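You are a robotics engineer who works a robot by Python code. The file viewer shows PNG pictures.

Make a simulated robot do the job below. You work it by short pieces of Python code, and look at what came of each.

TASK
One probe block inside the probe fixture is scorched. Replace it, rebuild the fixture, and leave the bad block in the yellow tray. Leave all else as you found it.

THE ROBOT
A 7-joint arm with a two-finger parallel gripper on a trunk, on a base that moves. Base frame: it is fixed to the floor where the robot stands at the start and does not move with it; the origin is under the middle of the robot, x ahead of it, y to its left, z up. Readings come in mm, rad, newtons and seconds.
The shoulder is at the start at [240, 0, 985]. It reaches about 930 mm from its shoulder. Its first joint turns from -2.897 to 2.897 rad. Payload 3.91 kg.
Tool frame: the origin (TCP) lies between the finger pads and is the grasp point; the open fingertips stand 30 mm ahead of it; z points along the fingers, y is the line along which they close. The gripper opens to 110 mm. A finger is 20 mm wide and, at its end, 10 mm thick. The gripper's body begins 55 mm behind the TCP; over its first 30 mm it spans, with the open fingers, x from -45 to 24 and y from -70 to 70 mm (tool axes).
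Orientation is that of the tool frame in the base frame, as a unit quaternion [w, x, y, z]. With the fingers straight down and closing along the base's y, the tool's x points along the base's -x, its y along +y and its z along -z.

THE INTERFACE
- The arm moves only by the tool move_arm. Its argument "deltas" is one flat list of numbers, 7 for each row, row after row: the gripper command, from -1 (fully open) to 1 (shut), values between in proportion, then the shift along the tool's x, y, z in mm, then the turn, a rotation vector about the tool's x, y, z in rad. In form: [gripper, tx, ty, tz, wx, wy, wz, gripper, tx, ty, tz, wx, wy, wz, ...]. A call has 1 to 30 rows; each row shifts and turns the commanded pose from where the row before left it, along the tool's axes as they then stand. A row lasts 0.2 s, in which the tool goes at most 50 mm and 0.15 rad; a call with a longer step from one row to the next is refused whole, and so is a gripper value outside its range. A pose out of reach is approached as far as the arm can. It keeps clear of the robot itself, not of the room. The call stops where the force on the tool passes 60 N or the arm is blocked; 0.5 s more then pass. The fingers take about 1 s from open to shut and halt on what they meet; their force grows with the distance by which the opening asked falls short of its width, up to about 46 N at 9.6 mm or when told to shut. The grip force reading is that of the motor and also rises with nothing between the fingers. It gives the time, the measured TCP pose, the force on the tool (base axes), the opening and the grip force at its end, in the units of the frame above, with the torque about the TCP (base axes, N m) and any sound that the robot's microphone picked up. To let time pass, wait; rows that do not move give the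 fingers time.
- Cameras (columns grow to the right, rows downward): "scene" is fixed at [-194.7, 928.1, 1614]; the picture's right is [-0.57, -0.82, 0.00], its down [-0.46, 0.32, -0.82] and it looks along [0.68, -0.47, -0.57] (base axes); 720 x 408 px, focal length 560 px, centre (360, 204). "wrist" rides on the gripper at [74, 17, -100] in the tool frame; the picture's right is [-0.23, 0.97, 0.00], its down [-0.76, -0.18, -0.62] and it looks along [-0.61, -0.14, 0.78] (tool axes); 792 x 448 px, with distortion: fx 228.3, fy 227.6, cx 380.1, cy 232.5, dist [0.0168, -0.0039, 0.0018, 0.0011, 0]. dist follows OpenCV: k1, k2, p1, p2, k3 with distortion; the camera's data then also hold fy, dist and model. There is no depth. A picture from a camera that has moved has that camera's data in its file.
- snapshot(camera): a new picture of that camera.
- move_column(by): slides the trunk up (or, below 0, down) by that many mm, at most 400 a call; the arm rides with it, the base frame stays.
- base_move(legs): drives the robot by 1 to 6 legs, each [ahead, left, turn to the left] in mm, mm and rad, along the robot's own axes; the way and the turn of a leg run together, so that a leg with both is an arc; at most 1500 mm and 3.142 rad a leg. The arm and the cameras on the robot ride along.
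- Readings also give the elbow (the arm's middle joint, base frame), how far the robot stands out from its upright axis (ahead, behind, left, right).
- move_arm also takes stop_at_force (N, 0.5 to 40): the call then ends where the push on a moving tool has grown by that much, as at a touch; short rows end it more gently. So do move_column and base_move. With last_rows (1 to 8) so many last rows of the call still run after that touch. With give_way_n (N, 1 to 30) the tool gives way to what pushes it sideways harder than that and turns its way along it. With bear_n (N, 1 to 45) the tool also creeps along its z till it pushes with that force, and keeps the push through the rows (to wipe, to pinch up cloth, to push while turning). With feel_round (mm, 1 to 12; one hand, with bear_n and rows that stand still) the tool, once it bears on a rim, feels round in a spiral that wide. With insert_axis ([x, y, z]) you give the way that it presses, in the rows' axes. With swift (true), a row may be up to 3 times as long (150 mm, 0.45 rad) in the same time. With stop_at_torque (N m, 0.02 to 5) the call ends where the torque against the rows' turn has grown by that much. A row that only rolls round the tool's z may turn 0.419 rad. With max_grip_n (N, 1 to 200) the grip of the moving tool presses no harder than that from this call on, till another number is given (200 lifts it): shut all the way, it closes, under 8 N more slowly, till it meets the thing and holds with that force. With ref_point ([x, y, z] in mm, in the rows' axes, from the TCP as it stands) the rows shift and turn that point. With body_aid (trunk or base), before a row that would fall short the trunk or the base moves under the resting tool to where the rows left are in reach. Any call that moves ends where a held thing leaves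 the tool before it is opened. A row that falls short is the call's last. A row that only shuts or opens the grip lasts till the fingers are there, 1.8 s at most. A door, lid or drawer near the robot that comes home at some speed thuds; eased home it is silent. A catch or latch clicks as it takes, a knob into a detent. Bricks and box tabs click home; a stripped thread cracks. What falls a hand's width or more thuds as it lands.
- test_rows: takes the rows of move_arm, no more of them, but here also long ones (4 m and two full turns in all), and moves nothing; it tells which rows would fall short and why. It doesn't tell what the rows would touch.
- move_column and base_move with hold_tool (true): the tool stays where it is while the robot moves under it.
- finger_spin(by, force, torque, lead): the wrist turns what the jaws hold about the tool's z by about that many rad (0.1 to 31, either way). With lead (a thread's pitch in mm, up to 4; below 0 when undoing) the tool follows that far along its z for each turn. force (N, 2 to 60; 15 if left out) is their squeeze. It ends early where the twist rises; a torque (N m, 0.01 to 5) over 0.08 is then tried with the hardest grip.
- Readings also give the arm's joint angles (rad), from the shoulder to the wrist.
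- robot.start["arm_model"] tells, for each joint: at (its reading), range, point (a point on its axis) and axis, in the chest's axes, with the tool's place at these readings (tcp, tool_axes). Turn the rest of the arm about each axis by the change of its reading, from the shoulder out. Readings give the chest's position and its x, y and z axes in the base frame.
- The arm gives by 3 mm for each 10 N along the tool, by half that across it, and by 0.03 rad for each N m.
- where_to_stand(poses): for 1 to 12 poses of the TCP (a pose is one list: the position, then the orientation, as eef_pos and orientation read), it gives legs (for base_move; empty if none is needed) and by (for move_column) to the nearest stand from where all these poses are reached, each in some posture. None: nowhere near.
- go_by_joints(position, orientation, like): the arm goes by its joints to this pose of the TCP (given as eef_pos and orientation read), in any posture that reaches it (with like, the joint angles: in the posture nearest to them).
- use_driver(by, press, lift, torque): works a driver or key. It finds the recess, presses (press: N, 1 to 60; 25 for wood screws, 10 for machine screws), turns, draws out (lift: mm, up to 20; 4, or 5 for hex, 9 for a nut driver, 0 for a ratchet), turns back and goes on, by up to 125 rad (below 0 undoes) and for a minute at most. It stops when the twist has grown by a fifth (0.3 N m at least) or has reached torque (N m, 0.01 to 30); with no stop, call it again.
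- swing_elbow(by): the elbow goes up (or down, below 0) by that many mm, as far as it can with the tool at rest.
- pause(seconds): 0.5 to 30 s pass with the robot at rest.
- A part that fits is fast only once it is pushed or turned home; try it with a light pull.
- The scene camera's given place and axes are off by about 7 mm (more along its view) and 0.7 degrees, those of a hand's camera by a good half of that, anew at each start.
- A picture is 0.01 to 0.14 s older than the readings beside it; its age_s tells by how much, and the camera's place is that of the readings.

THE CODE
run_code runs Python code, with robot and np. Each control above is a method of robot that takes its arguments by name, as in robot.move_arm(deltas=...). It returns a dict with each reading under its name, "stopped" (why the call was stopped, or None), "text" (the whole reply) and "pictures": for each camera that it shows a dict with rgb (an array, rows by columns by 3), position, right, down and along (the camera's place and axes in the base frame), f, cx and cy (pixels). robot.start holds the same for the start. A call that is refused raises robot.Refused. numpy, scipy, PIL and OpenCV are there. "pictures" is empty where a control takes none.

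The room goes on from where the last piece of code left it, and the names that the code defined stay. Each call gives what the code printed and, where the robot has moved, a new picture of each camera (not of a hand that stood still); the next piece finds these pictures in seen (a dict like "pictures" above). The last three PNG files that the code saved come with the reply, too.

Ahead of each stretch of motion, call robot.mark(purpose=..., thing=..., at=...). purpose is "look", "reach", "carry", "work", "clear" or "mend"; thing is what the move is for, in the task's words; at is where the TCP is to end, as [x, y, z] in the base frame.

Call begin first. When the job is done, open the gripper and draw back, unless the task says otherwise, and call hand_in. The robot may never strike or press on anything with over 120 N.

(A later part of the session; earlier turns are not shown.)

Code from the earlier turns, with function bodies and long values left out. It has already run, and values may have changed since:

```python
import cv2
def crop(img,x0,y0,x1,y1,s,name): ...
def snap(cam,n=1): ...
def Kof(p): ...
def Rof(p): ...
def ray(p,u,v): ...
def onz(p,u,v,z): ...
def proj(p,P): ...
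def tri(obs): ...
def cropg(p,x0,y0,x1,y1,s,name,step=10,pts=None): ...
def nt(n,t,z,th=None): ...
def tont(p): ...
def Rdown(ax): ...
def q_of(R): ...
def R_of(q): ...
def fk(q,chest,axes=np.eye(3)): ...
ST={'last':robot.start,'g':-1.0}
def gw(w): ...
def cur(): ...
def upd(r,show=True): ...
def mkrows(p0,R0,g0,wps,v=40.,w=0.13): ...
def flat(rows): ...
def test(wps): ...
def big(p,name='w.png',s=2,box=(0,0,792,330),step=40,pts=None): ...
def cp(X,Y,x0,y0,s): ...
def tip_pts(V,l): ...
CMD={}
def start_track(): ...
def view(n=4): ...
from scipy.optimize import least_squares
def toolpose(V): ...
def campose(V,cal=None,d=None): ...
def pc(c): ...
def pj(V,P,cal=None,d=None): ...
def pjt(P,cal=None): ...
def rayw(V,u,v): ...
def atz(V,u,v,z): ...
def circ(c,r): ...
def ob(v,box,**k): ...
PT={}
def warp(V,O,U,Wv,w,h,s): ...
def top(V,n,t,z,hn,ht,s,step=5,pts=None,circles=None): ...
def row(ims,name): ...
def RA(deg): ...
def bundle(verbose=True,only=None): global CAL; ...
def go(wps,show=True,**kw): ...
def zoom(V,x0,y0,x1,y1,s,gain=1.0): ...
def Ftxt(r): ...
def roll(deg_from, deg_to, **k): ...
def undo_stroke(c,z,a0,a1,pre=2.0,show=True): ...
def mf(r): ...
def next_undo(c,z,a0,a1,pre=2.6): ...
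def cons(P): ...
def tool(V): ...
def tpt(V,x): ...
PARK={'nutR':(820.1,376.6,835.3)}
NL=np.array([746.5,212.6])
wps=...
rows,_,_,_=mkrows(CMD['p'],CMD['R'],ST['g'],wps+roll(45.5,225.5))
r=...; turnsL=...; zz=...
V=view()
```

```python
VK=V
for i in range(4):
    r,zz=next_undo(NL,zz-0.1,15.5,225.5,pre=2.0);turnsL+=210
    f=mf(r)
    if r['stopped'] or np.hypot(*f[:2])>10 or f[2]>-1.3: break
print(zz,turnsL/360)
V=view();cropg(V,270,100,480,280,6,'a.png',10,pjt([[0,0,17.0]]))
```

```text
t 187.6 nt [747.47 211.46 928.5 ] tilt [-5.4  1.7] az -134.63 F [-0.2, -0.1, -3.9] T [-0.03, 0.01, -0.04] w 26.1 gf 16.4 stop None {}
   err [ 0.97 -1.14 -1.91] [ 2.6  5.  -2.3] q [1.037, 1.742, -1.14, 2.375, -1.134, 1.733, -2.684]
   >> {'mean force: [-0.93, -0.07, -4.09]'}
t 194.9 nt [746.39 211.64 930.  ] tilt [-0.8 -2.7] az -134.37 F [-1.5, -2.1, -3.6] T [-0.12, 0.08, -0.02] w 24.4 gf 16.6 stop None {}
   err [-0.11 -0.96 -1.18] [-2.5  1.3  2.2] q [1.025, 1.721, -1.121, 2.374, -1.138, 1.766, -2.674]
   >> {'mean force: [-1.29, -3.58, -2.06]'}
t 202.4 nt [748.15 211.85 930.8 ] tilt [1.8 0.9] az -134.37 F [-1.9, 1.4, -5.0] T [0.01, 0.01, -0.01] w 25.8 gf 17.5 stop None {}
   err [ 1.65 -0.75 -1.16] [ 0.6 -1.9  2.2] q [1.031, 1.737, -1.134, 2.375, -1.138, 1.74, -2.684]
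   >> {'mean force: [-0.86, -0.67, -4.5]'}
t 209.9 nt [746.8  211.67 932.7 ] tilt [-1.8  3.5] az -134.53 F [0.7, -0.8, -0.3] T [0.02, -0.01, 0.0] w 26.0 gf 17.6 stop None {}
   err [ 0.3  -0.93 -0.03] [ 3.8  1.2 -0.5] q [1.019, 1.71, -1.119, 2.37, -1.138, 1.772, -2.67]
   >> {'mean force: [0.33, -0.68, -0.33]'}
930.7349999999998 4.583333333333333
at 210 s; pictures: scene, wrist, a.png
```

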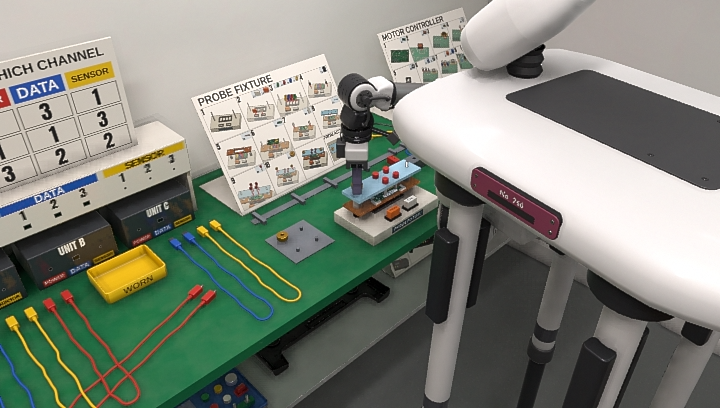

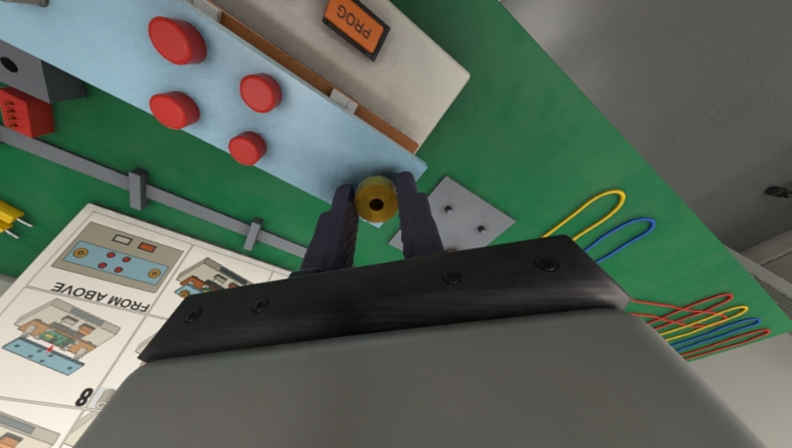

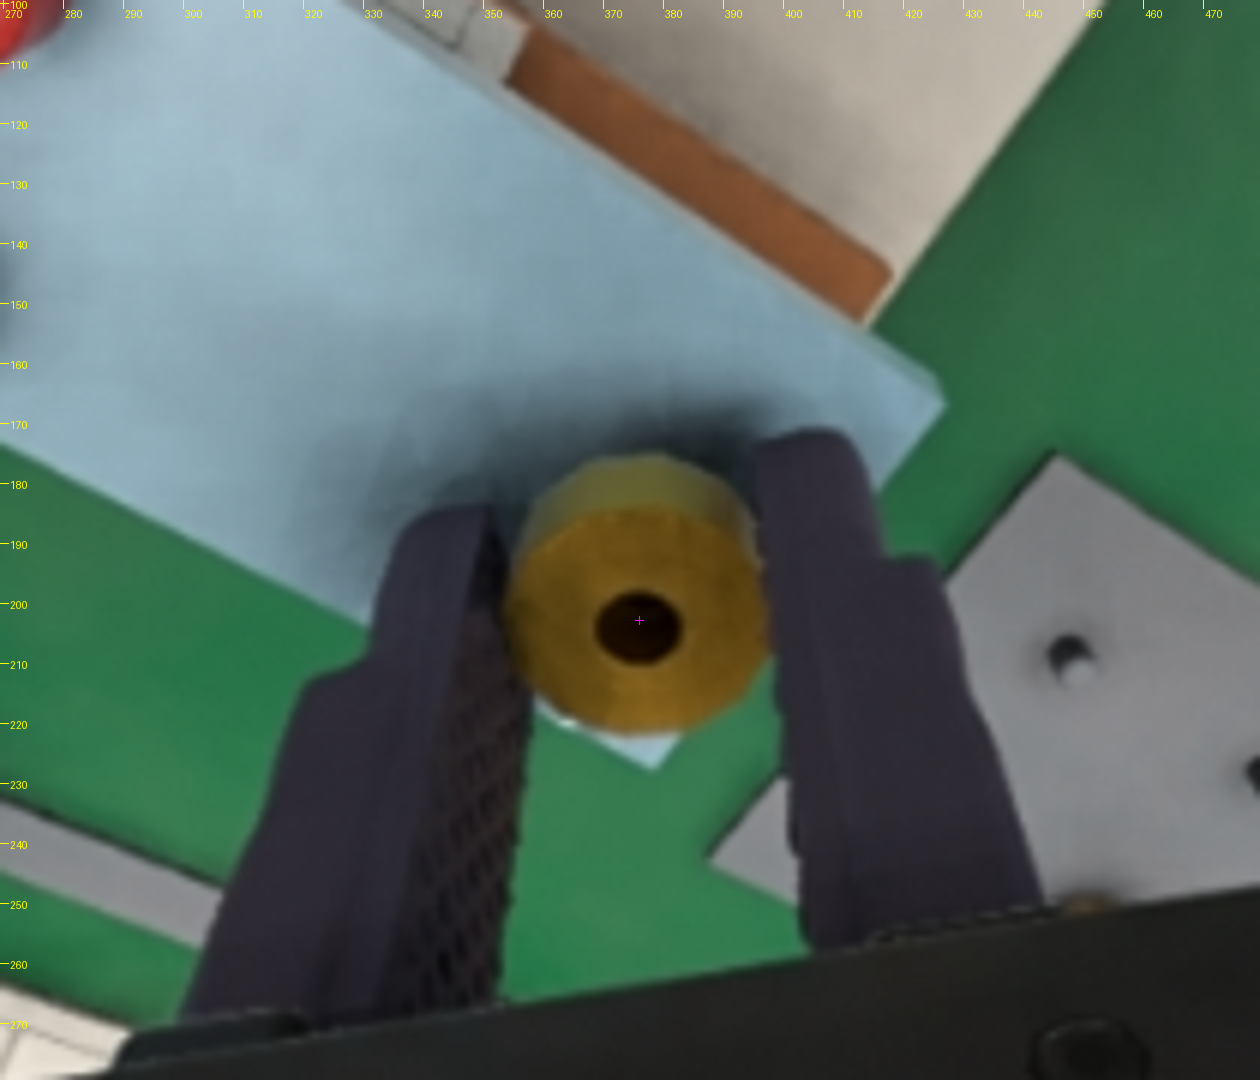

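```python
from scipy.ndimage import map_coordinates,gaussian_filter
def gmask(V,extra=None):
    m=np.zeros((448,792),np.uint8)
    cv2.fillPoly(m,[np.array([[135,360],[186,288],[570,231],[636,305],[792,448],[60,448]],np.int32)],1)
    w=V['r']['width']/2
    for s in(-1,1):
        for (y1,z0,z1) in((12,31,8),(21,12,-50)):
            q=pjt([[x,s*y,z] for x in(-11,11) for y in(w-.5,w+y1) for z in(z0,z1)])
            cv2.fillConvexPoly(m,cv2.convexHull(q.round().astype(np.int32)),1)
    if extra is not None:
        cv2.fillConvexPoly(m,cv2.convexHull(pjt(extra).round().astype(np.int32)),1)
    return cv2.dilate(m,np.ones((7,7),np.uint8))>0
def boxpts(hx,hy,z0,z1,x0=0): return [[x0+a*hx,b*hy,z] for a in(-1,1) for b in(-1,1) for z in(z0,z1)]
def edgepts(V,P,T,mask,rng=2.5,minc=4):
    """P: 3D samples, T: tangents. returns measured image points, normals, ok"""
    img=V.setdefault('sm',gaussian_filter(V['rgb'].astype(float),(0.6,0.6,0)))
    o,R=campose(V);c=(P-o)@R
    a=pj(V,P);b=pj(V,P+0.5*T);t=b-a;t/=np.linalg.norm(t,axis=1)[:,None];nn=np.c_[-t[:,1],t[:,0]]
    ok=(c[:,2]>0.4*np.linalg.norm(c,axis=1))&(a[:,0]>4)&(a[:,0]<787)&(a[:,1]>4)&(a[:,1]<443)
    ai=np.clip(a.round().astype(int),0,[791,447]);ok&=~mask[ai[:,1],ai[:,0]]
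    s=np.arange(-rng-.5,rng+.51,.25)
    prof=0
    for k in(-1,0,1):
        Q=a[:,None]+s[None,:,None]*nn[:,None]+k*t[:,None]
        prof=prof+np.stack([map_coordinates(img[...,ch],[Q[...,1],Q[...,0]],order=3,mode='nearest',prefilter=False) for ch in range(3)],-1)/3
    g=np.linalg.norm(prof[:,4:]-prof[:,:-4],axis=-1);sc=s[2:-2]
    j=np.argmax(g*np.exp(-(sc/(2.2*rng))**2),1);i=np.arange(len(j));ok&=(j>0)&(j<len(sc)-1)&(g[i,j]>minc)
    j=np.clip(j,1,len(sc)-2);den=g[i,j-1]-2*g[i,j]+g[i,j+1]
    off=sc[j]+.25*np.clip(np.where(den<-1e-6,.5*(g[i,j-1]-g[i,j+1])/np.minimum(den,-1e-6),0),-1,1)
    return a+off[:,None]*nn,nn,ok
def segsamples(a,b,step=2.5,trim=2):
    a=np.array(a,float);b=np.array(b,float);L=np.linalg.norm(b-a);u=(b-a)/L
    s=np.arange(trim,L-trim+1e-6,step);return a+s[:,None]*u,np.tile(u,(len(s),1))
def circsamples(c,r,a0=0,a1=360,n=24):
    A=np.radians(np.linspace(a0,a1,n,endpoint=False));return np.array(c)+r*np.c_[np.cos(A),np.sin(A),0*A],np.c_[-np.sin(A),np.cos(A),0*A]
def rectsegs(k): return [segsamples(PT[k+'_'+a],PT[k+'_'+b]) for a,b in('ab','bd','dc','ca')]
def refine(V,segs,extra=None,show=None,quiet=False):
    V['d']=np.zeros(6);m=gmask(V,extra)
    for rng in(3,1.5,1.5):
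        M=[]
        for P,T in segs:
            q,nn,ok=edgepts(V,P,T,m,rng)
            if ok.sum()>=3: M.append((P[ok],q[ok],nn[ok]))
        def res(d): return np.concatenate([np.sum((pj(V,P,None,d)-q)*nn,1)/(0.35*np.sqrt(max(len(P)/2,1))) for P,q,nn in M]+[d[:3]/.45,d[3:]/.8])
        s=least_squares(res,V['d'],loss='soft_l1',f_scale=0.4);V['d']=s.x
    if not quiet: print('refine d',s.x.round(2),'n',[len(x[0]) for x in M],'res',[round(float(np.median(np.sum((pj(V,P)-q)*nn,1))),1) for P,q,nn in M],'tool',tool(V)[0].round(2))
    if show:
        q=np.concatenate([x[1] for x in M]);x0,y0=np.maximum(q.min(0).astype(int)-15,0);x1,y1=np.minimum(q.max(0).astype(int)+15,[792,448])
        cropg(V,x0,y0,x1,y1,min(6,1400/(x1-x0)),show,20,np.concatenate([pj(V,x[0]) for x in M]))
    return V
def shiftcmd(dn=0,dt=0,dz=0): CMD['p']=CMD['p']+nt(dn,dt,dz)
shiftcmd(0.3,-0.9,0)
c=tont(CMD['p'])
robot.mark(purpose='carry',thing='left nut to its parking peg',at=list(nt(764.9,377.5,835)))
r=go([dict(p=nt(c[0],c[1],946),v=5)],stop_at_force=8)
if not r['stopped']:
    r=go([dict(p=nt(748,225,956),R=RA(205),v=20,w=0.145),dict(p=nt(760,330,920),R=RA(125),v=40,w=0.145),dict(p=nt(764.9,377.5,872),R=RA(90),v=20,w=0.145),dict(p=nt(764.9,377.5,849),v=10)])
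    V=view();refine(V,rectsegs('pp')+rectsegs('r1'),boxpts(15,15,15,33),'a.png');print(tpt(V,[-0.4,0,32]),PT['pegA'])
```

```text
t 210.9 nt [746.67 211.49 947.3 ] tilt [-1.8  3.6] az -134.63 F [-0.6, 0.1, -0.6] T [-0.03, -0.03, -0.01] w 26.0 gf 17.3 stop None {}
   err [-0.13 -0.21  1.3 ] [ 3.8  1.2 -2.3] q [1.018, 1.728, -1.084, 2.351, -1.105, 1.789, -2.67]
t 215.5 nt [764.45 379.54 847.9 ] tilt [1.3 1.5] az 89.68 F [-0.7, 0.1, -0.2] T [0.0, -0.02, -0.01] w 26.0 gf 17.4 stop None {}
   err [-0.45  2.04 -1.1 ] [ 1.3 -1.5 -5.5] q [0.499, 1.854, -1.494, 2.269, -1.307, 1.447, 0.035]
refine d [-0.34 -0.26  0.42 -0.03  1.55  0.62] n [45, 40, 11, 19, 3, 19, 3] res [0.0, -0.2, -0.3, 0.0, 0.2, 0.2, 0.1] tool [763.95 378.45 848.36]
[763.95039486 378.08927557 816.35862825] [764.86305837 377.07046367 811.59100481]
at 216 s; pictures: scene, wrist, a.png
```

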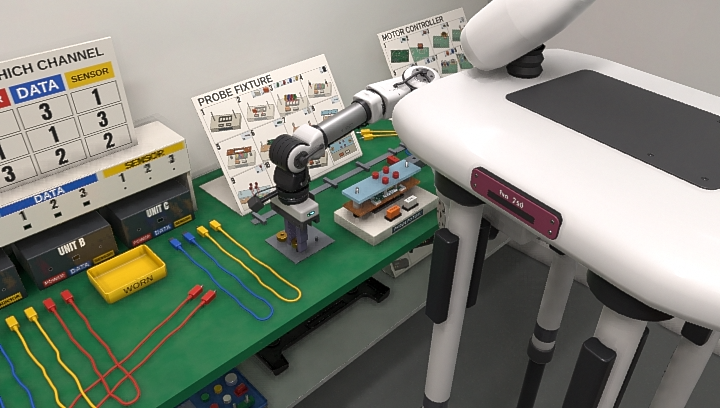

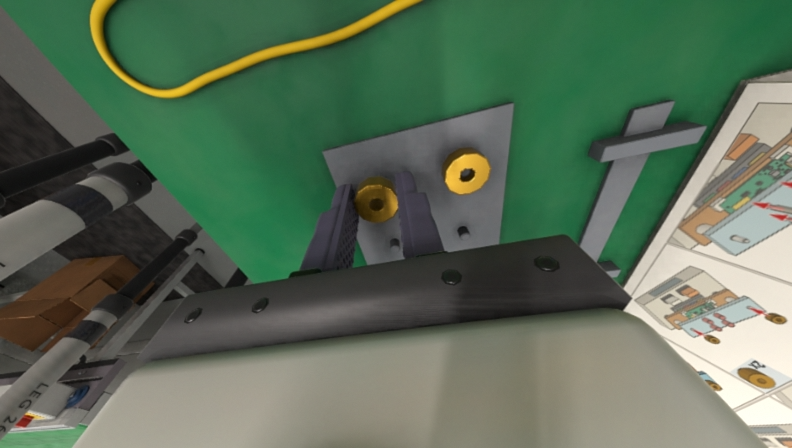

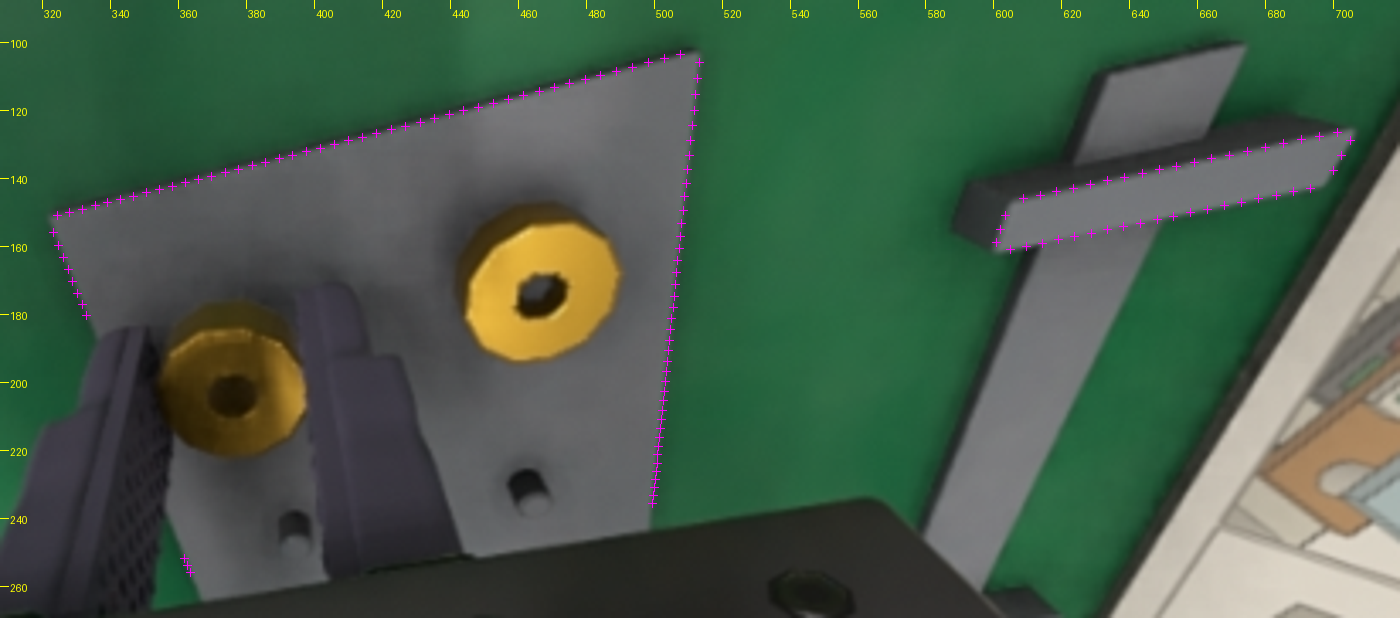

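```python
def lower(V,x,target,z1,z2,force=4,v1=3,v2=2,**kw):
    """shift so that tool point x lies over target, then go down; z values are for the commanded TCP"""
    d=np.array(target[:2])-tpt(V,x)[:2];c=tont(CMD['p'])[:2]+d
    print('corr',d.round(2))
    return go([dict(p=nt(*c,z1),v=v1),dict(p=nt(*c,z2),v=v2)],stop_at_force=force,**kw)
r=lower(V,[-0.4,0,32],PT['pegA'],846,831)
V=view();print(tpt(V,[0,0,0]));cropg(V,270,100,480,280,6,'a.png',10,pjt([[0,0,17.0]]))
```

```text
corr [ 0.91 -1.02]
t 218.0 nt [766.41 376.07 833.7 ] tilt [1.3 1.5] az 89.84 F [-0.6, 0.1, 0.0] T [-0.02, -0.01, -0.03] w 26.0 gf 17.3 stop stopped in row 10: the force on the tool changed by as much as was asked; the commanded pose now lies on the row's line, as far along as the tool got {}
   err [ 0.6  -0.41  0.  ] [ 1.3 -1.5 -2.7] q [0.497, 1.84, -1.527, 2.276, -1.34, 1.429, 0.037]
[765.22827791 376.63348964 834.96236   ]
at 218 s; pictures: scene, wrist, a.png
```

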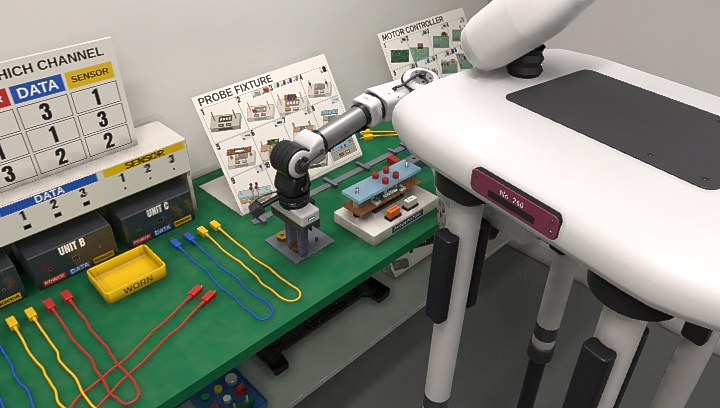

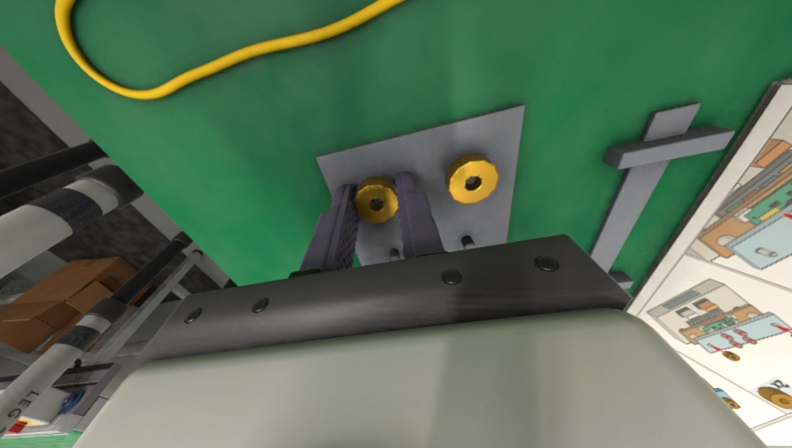

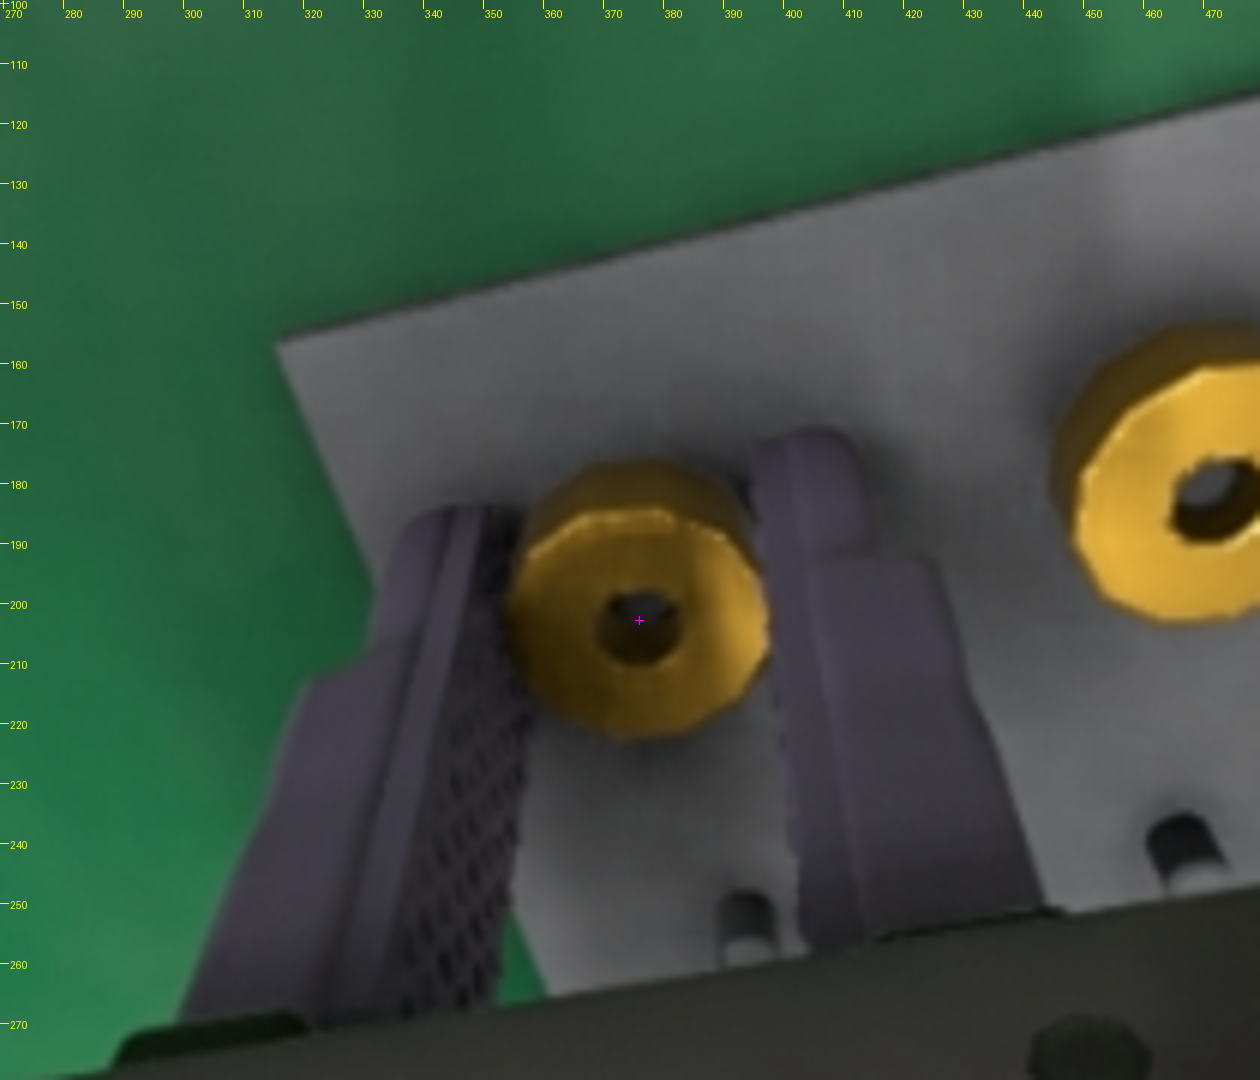

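```python
refine(V,rectsegs('pp')+rectsegs('r1'),boxpts(15,15,15,33));PARK['nutL']=tuple(tool(V)[0])
def syncz(V):
    c=tont(CMD['p']);CMD['p']=nt(c[0],c[1],tool(V)[0][2])
syncz(V);c=tont(CMD['p'])
robot.mark(purpose='clear',thing='left nut',at=list(nt(c[0],c[1],862)))
r=go([dict(g=gw(38)),dict(p=nt(c[0],c[1],864),v=15)],show=False)
robot.mark(purpose='reach',thing='first red pin',at=list(nt(731,135.4,924.5)))
r=go([dict(p=nt(758,335,925),v=38,g=gw(22.5)),dict(p=nt(745,260,958),v=42),dict(p=nt(733,160,958),v=40),dict(p=nt(731,135.4,943),R=RA(90.3),v=15)])
V=view();refine(V,rectsegs('bl'),None,'a.png');print(tpt(V,[0,0,30]),PT['pinA'])
top(V,747,125,904.5,35,45,12,circles=[(PT['pin'+k][0],PT['pin'+k][1],8) for k in 'ABCD']).save('b.png')
```

```text
refine d [-0.63  0.36  0.12  0.02  2.1   0.15] n [45, 36, 7, 19, 3, 19, 3] res [-0.0, -0.2, -0.2, 0.0, 0.2, 0.2, 0.0] tool [764.6  377.   835.09]
t 221.7 nt [729.16 136.95 943.6 ] tilt [2.6 3.1] az 90.42 F [-0.2, 0.6, -0.1] T [0.04, -0.01, 0.02] w 22.8 gf 0.1 stop None {}
   err [-1.84  1.55  0.6 ] [ 2.6 -3.   2. ] q [1.326, 1.791, -1.1, 2.382, -1.075, 1.714, -0.597]
refine d [-0.39 -0.    0.46  0.04  0.02  4.4 ] n [45, 65] res [-0.1, -0.0] tool [729.46 136.45 943.73]
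[729.57653941 136.55683746 913.72944037] [731.11188221 135.37230048 904.39429423]
at 222 s; pictures: scene, wrist, a.png, b.png
```

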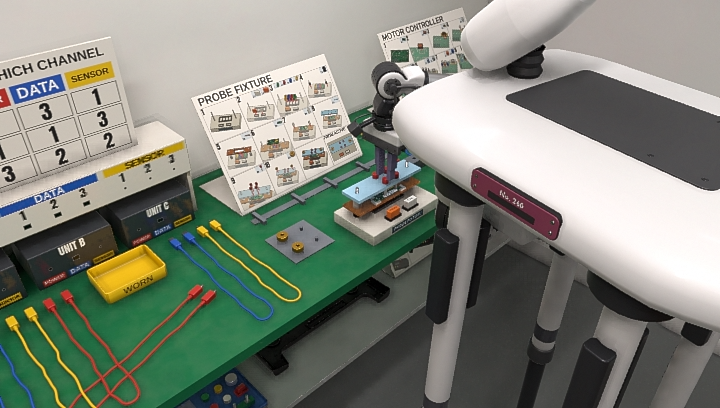

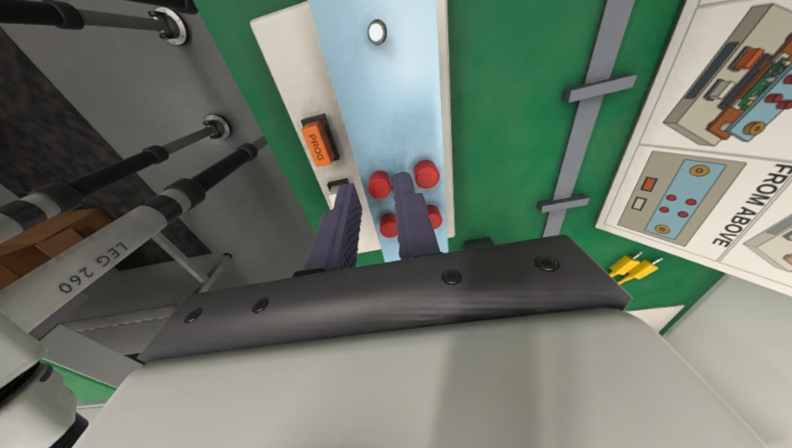

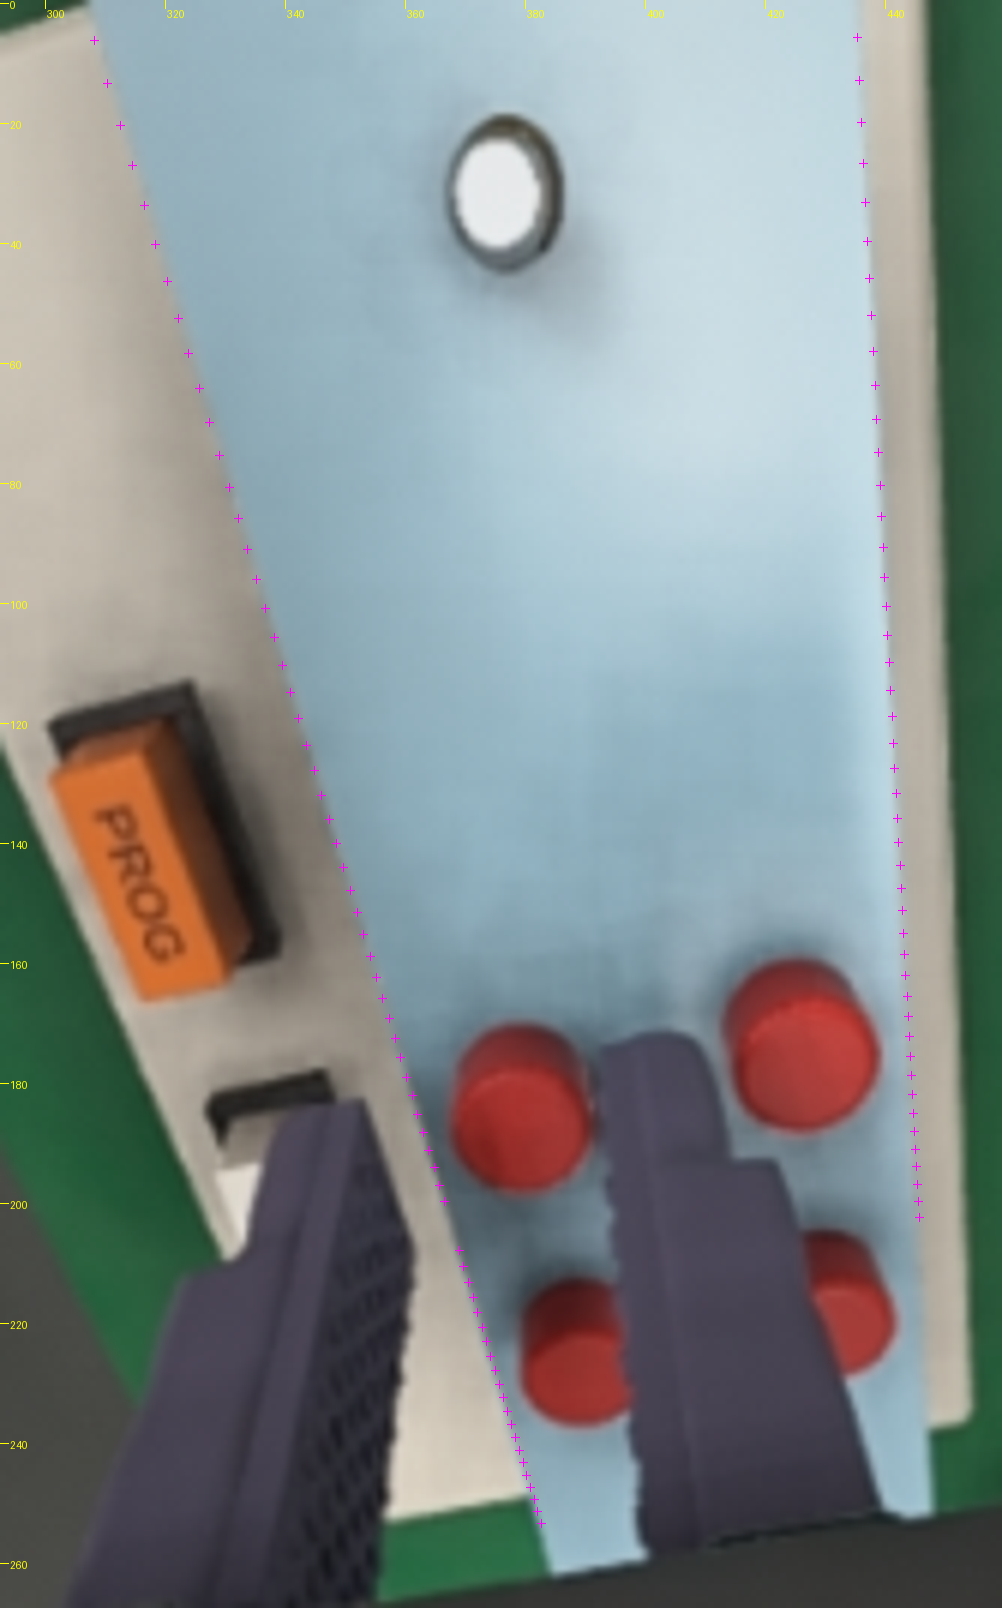

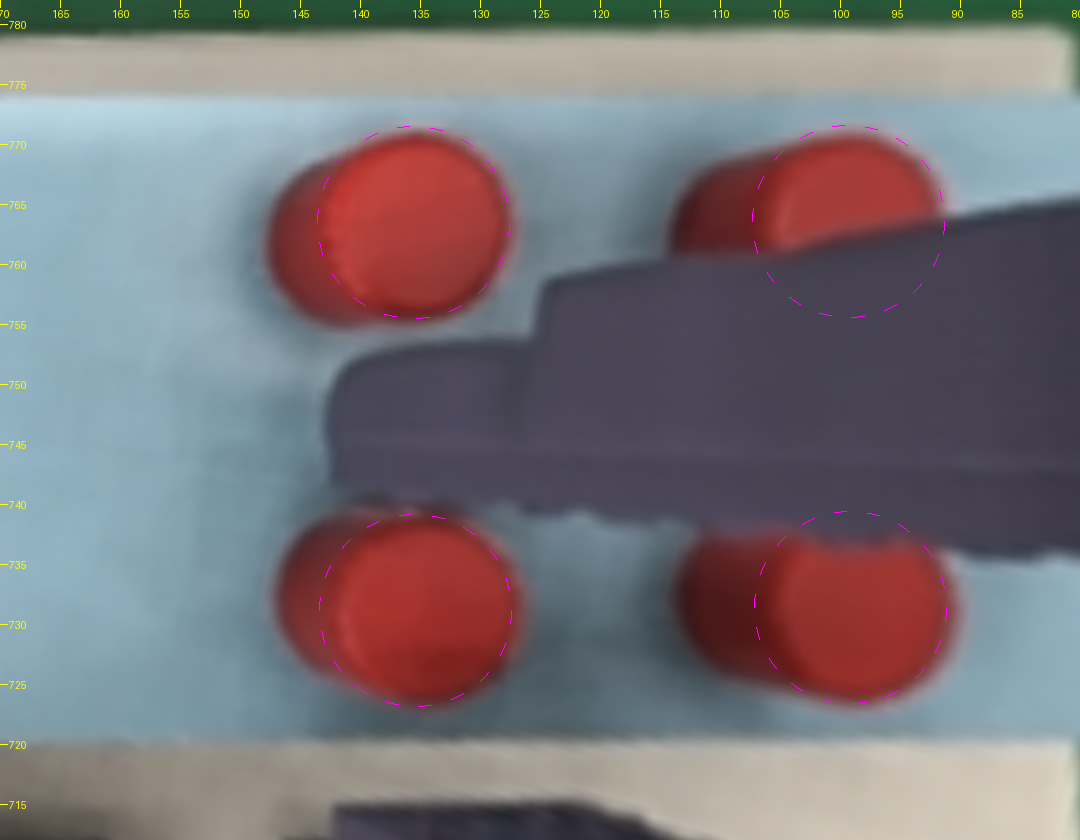

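```python
VL=V
d=np.array([731.2,134.8])-tpt(V,[0,0,30])[:2];c=tont(CMD['p'])[:2]+d*0.85
r=go([dict(p=nt(*c,937),v=6),dict(p=nt(*c,924.3),v=6.5)],stop_at_force=6)
V=view();VP=V;print(tpt(V,[0,0,20]));cropg(V,300,120,450,260,6,'a.png',10,pjt([[0,0,19.5]]))
if not r['stopped']:
    r=go([dict(g=1)],max_grip_n=20)
    robot.mark(purpose='carry',thing='first red pin to the pin holder',at=list(nt(833.8,-43.3,865)))
    r=go([dict(p=nt(*c,934),v=2.5)],stop_at_force=12)
    V=view();cropg(V,300,120,450,260,6,'b.png',10,pjt([[0,0,19.5]]))
```

```text
t 223.1 nt [731.35 134.86 923.8 ] tilt [2.6 3.1] az 90.42 F [-0.1, 0.4, 0.2] T [-0.04, 0.01, -0.01] w 22.8 gf 0.0 stop None {}
   err [-1.03  0.96 -0.5 ] [ 2.6 -3.   2. ] q [1.332, 1.766, -1.15, 2.403, -1.129, 1.693, -0.6]
[731.91466406 134.61606476 903.96086755]
t 224.1 nt [731.15 134.9  923.8 ] tilt [2.6 3.1] az 90.42 F [-0.7, 0.7, 0.1] T [0.0, -0.04, -0.05] w 14.9 gf 17.5 stop None {}
   err [-1.23  0.99 -0.5 ] [ 2.6 -3.   2. ] q [1.332, 1.766, -1.15, 2.403, -1.127, 1.695, -0.6]
   >> {'mean force: [-0.2, 0.32, 0.29]'}
t 225.2 nt [732.3 134.5 933.5] tilt [2.6 3.1] az 90.42 F [0.4, 0.0, 0.4] T [0.02, -0.02, 0.01] w 14.9 gf 17.5 stop None {}
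   err [-0.08  0.6  -0.5 ] [ 2.6 -3.   2. ] q [1.326, 1.777, -1.127, 2.389, -1.107, 1.705, -0.602]
at 225 s; pictures: scene, wrist, a.png, b.png
```

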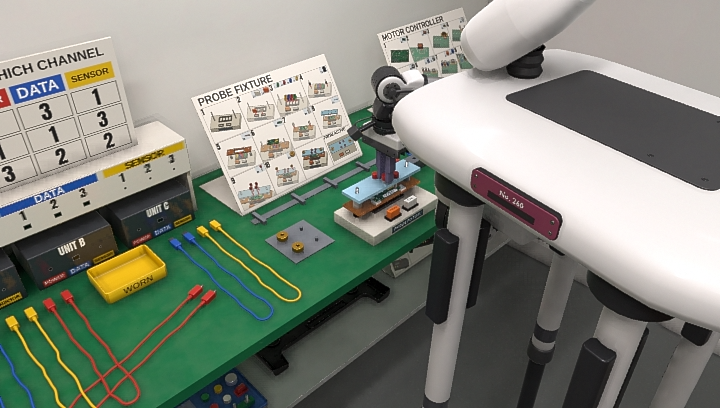

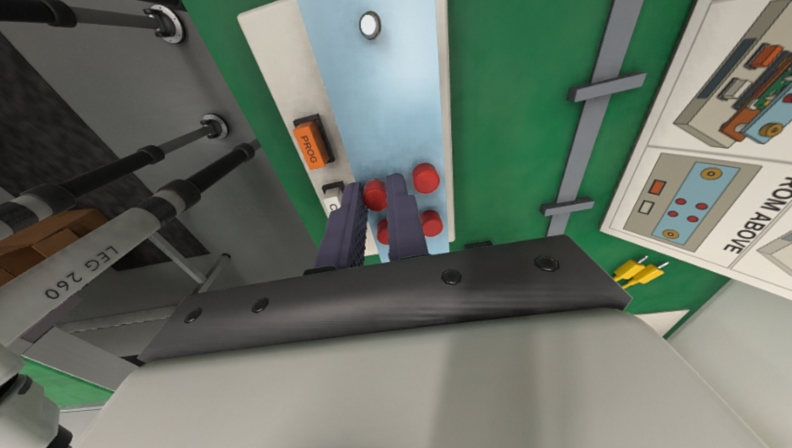

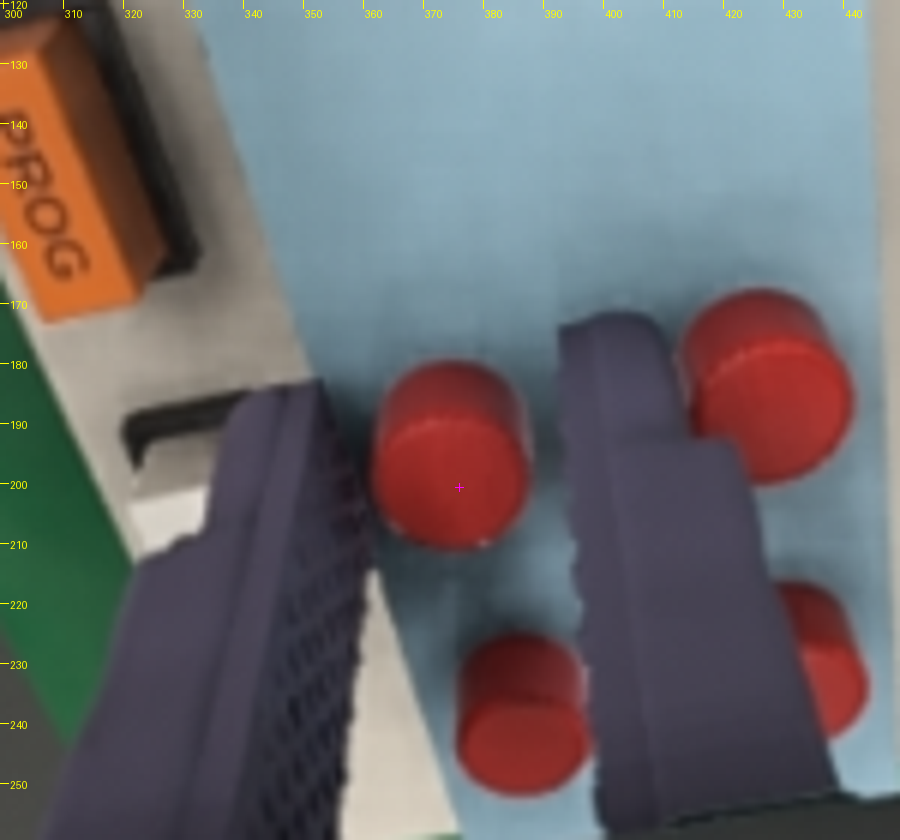

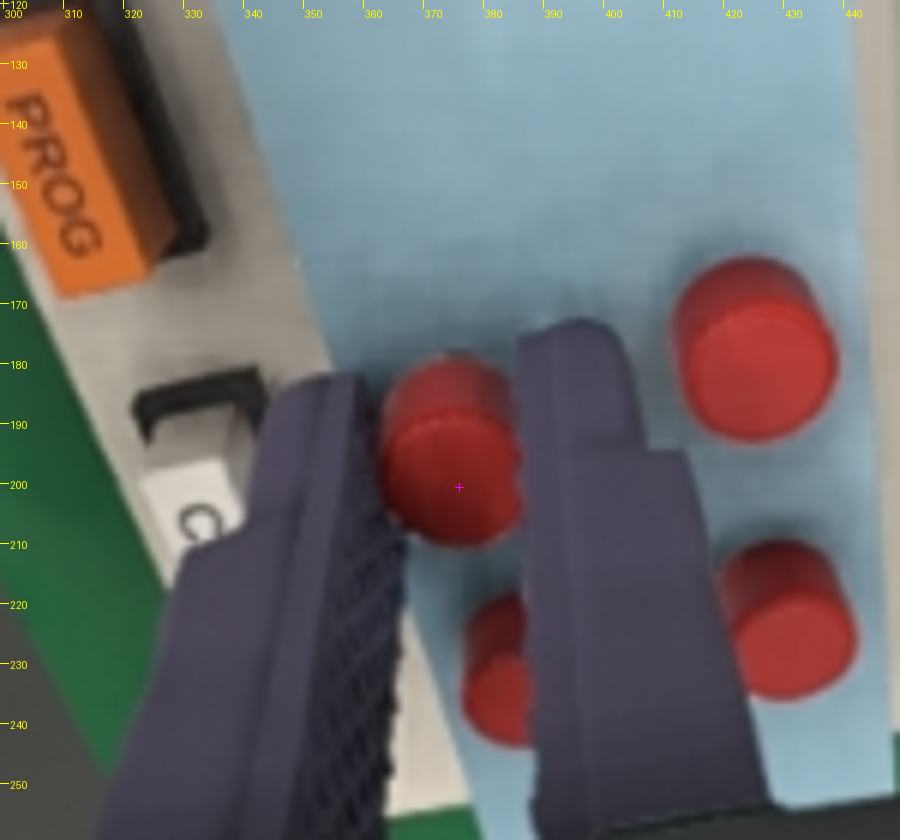

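```python
shiftcmd(-0.6,0.7,-0.3);c=tont(CMD['p'])
H=[PT['h%d'%i] for i in(1,2,3,4)]
r=go([dict(p=nt(c[0],c[1],978),v=15),dict(p=nt(750,100,985),v=30),dict(p=nt(825,-150,945),v=45),dict(p=nt(*H[3][:2],925),v=20),dict(p=nt(*H[3][:2],906),v=10)])
V=view()
HOLD=[segsamples(PT['ho_a'],PT['ho_c']),segsamples(PT['ho_b'],PT['ho_d']),segsamples(PT['ho_c'],PT['ho_d']),segsamples(PT['ho_a'],PT['ho_b'])]+[circsamples(h,4.5,n=12) for h in H]
refine(V,HOLD,boxpts(9,9,18,66),'a.png')
cropg(V,320,110,440,230,8,'b.png',10,pjt([[0,0,19.5],[0,0,50],[0,0,60],[0,0,65],[0,0,70]]))
```

```text
t 228.6 nt [ 835.8  -180.74  905.3 ] tilt [2.6 3.1] az 90.42 F [0.6, 0.2, 0.8] T [0.03, 0.0, -0.04] w 14.9 gf 17.3 stop None {}
   err [ 0.93 -1.17 -0.7 ] [ 2.6 -3.   2. ] q [1.422, 1.765, -1.442, 1.571, -1.375, 1.695, -1.569]
refine d [ 0.62 -1.14 -0.01 -0.03 -0.05  0.02] n [40, 38, 6, 12] res [-0.2, 0.2, -0.1, -0.2] tool [ 835.65 -181.42  905.03]
at 229 s; pictures: scene, wrist, a.png, b.png
```

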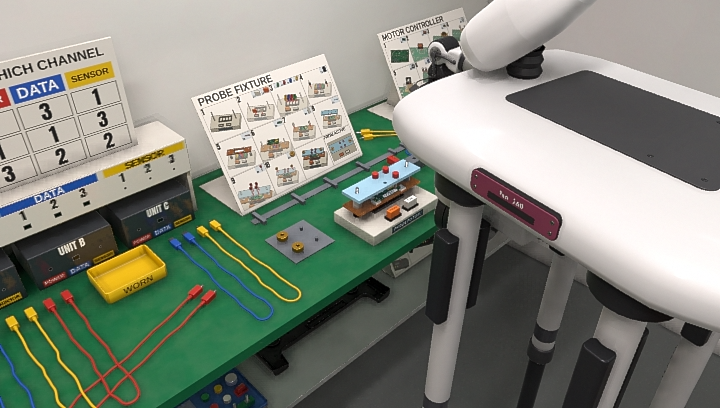

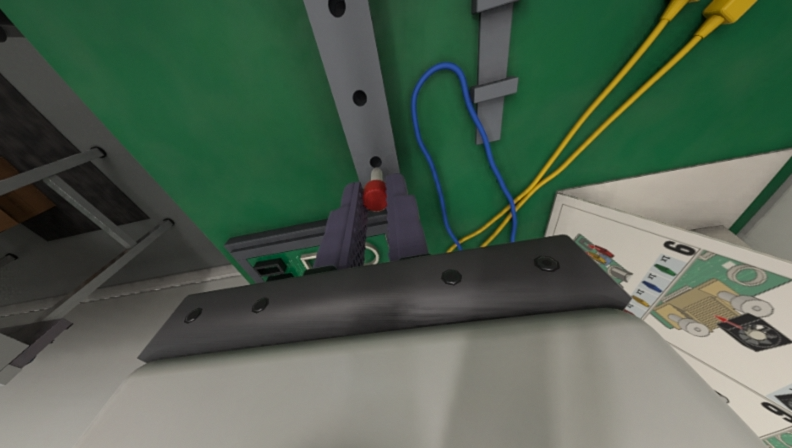

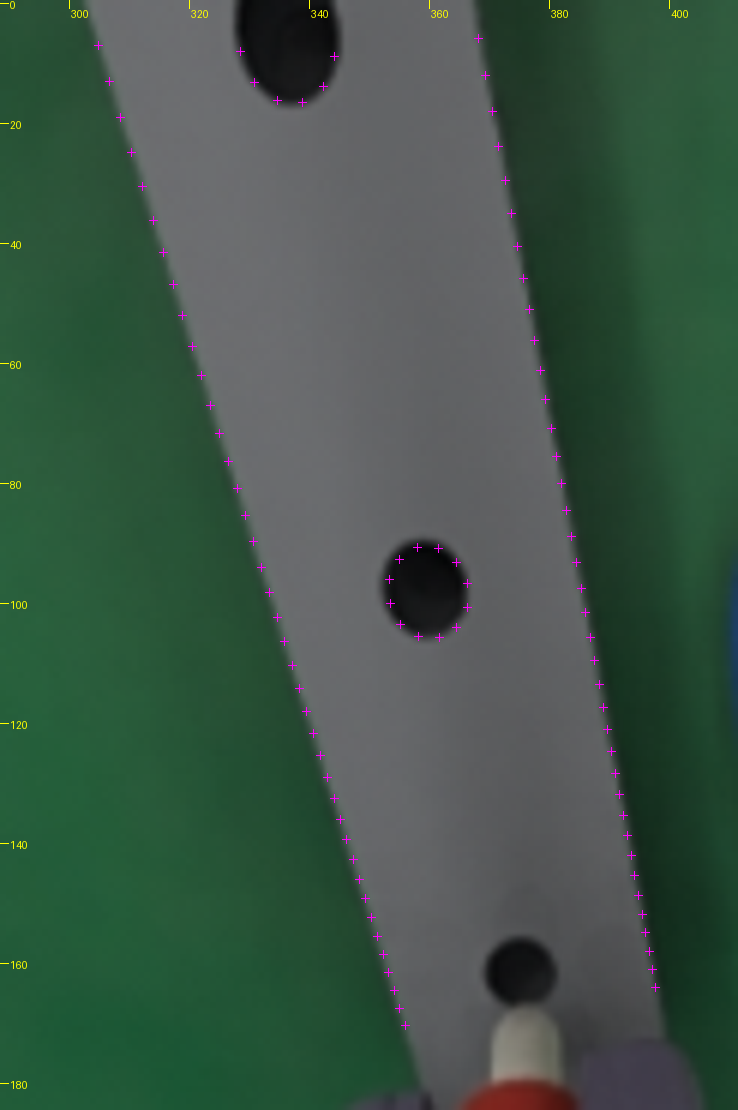

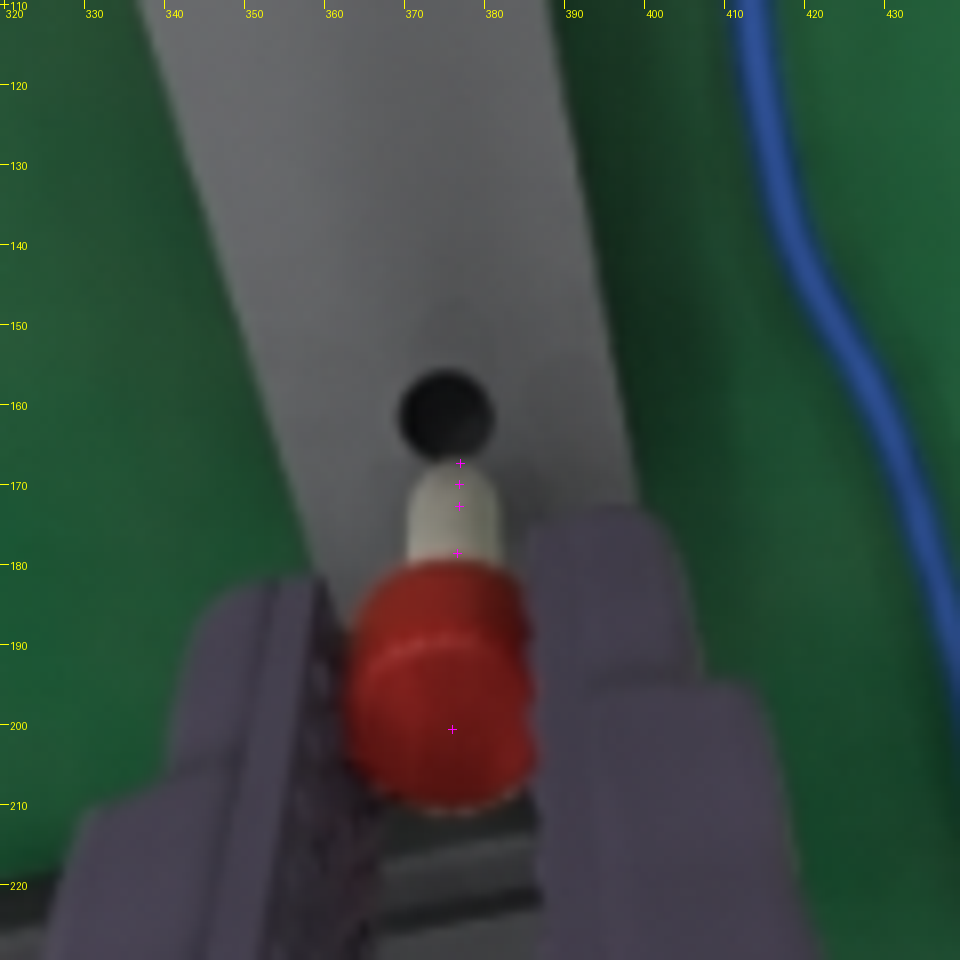

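```python
def fitcircle(V,c,r,mask=None,a0=0,a1=360,n=24,fixr=False,rng=(3,1.5,1.2)):
    c=np.array(c,float);m=gmask(V) if mask is None else mask
    for g in rng:
        P,T=circsamples(c,r,a0,a1,n);q,nn,ok=edgepts(V,P,T,m,g)
        if ok.sum()<5: return None,None
        X=np.array([atz(V,u,v,c[2]) for u,v in q[ok]])[:,:2]
        s=least_squares(lambda x:np.r_[np.linalg.norm(X-x[:2],axis=1)-x[2],(x[2]-r)*(30 if fixr else 0.3)],[c[0],c[1],r],loss='soft_l1',f_scale=.2)
        c[:2]=s.x[:2];r=s.x[2]
    return c,r
NOM=np.zeros((448,792),bool)
hc,hr=fitcircle(V,H[3],4.7,NOM);print(hc,hr,H[3],tpt(V,[0,-.4,64]))
r=lower(V,[0,-.4,64],hc,897,857,force=4,v1=4.5,v2=4)
V=view();print(tpt(V,[0,0,0]));cropg(V,320,110,440,230,8,'b.png',10,pjt([[0,0,19.5]]))
```

```text
[ 834.8357601  -179.13917986  828.03666578] 4.594950209809614 [ 834.87124614 -179.56224338  828.03666578] [ 835.44429008 -181.27344477  841.03275248]
corr [-0.61  2.13]
t 231.5 nt [ 835.16 -177.28  867.9 ] tilt [2.6 3.1] az 90.42 F [-0.2, 0.4, 1.2] T [-0.01, 0.05, 0.02] w 14.9 gf 17.4 stop stopped in row 12: the force on the tool changed by as much as was asked; the commanded pose now lies on the row's line, as far along as the tool got {}
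   err [0.9  0.14 0.  ] [ 2.6 -3.   2. ] q [1.429, 1.719, -1.487, 1.606, -1.417, 1.646, -1.553]
[ 834.46151509 -177.71771472  868.05623584]
at 232 s; pictures: scene, wrist, b.png
```

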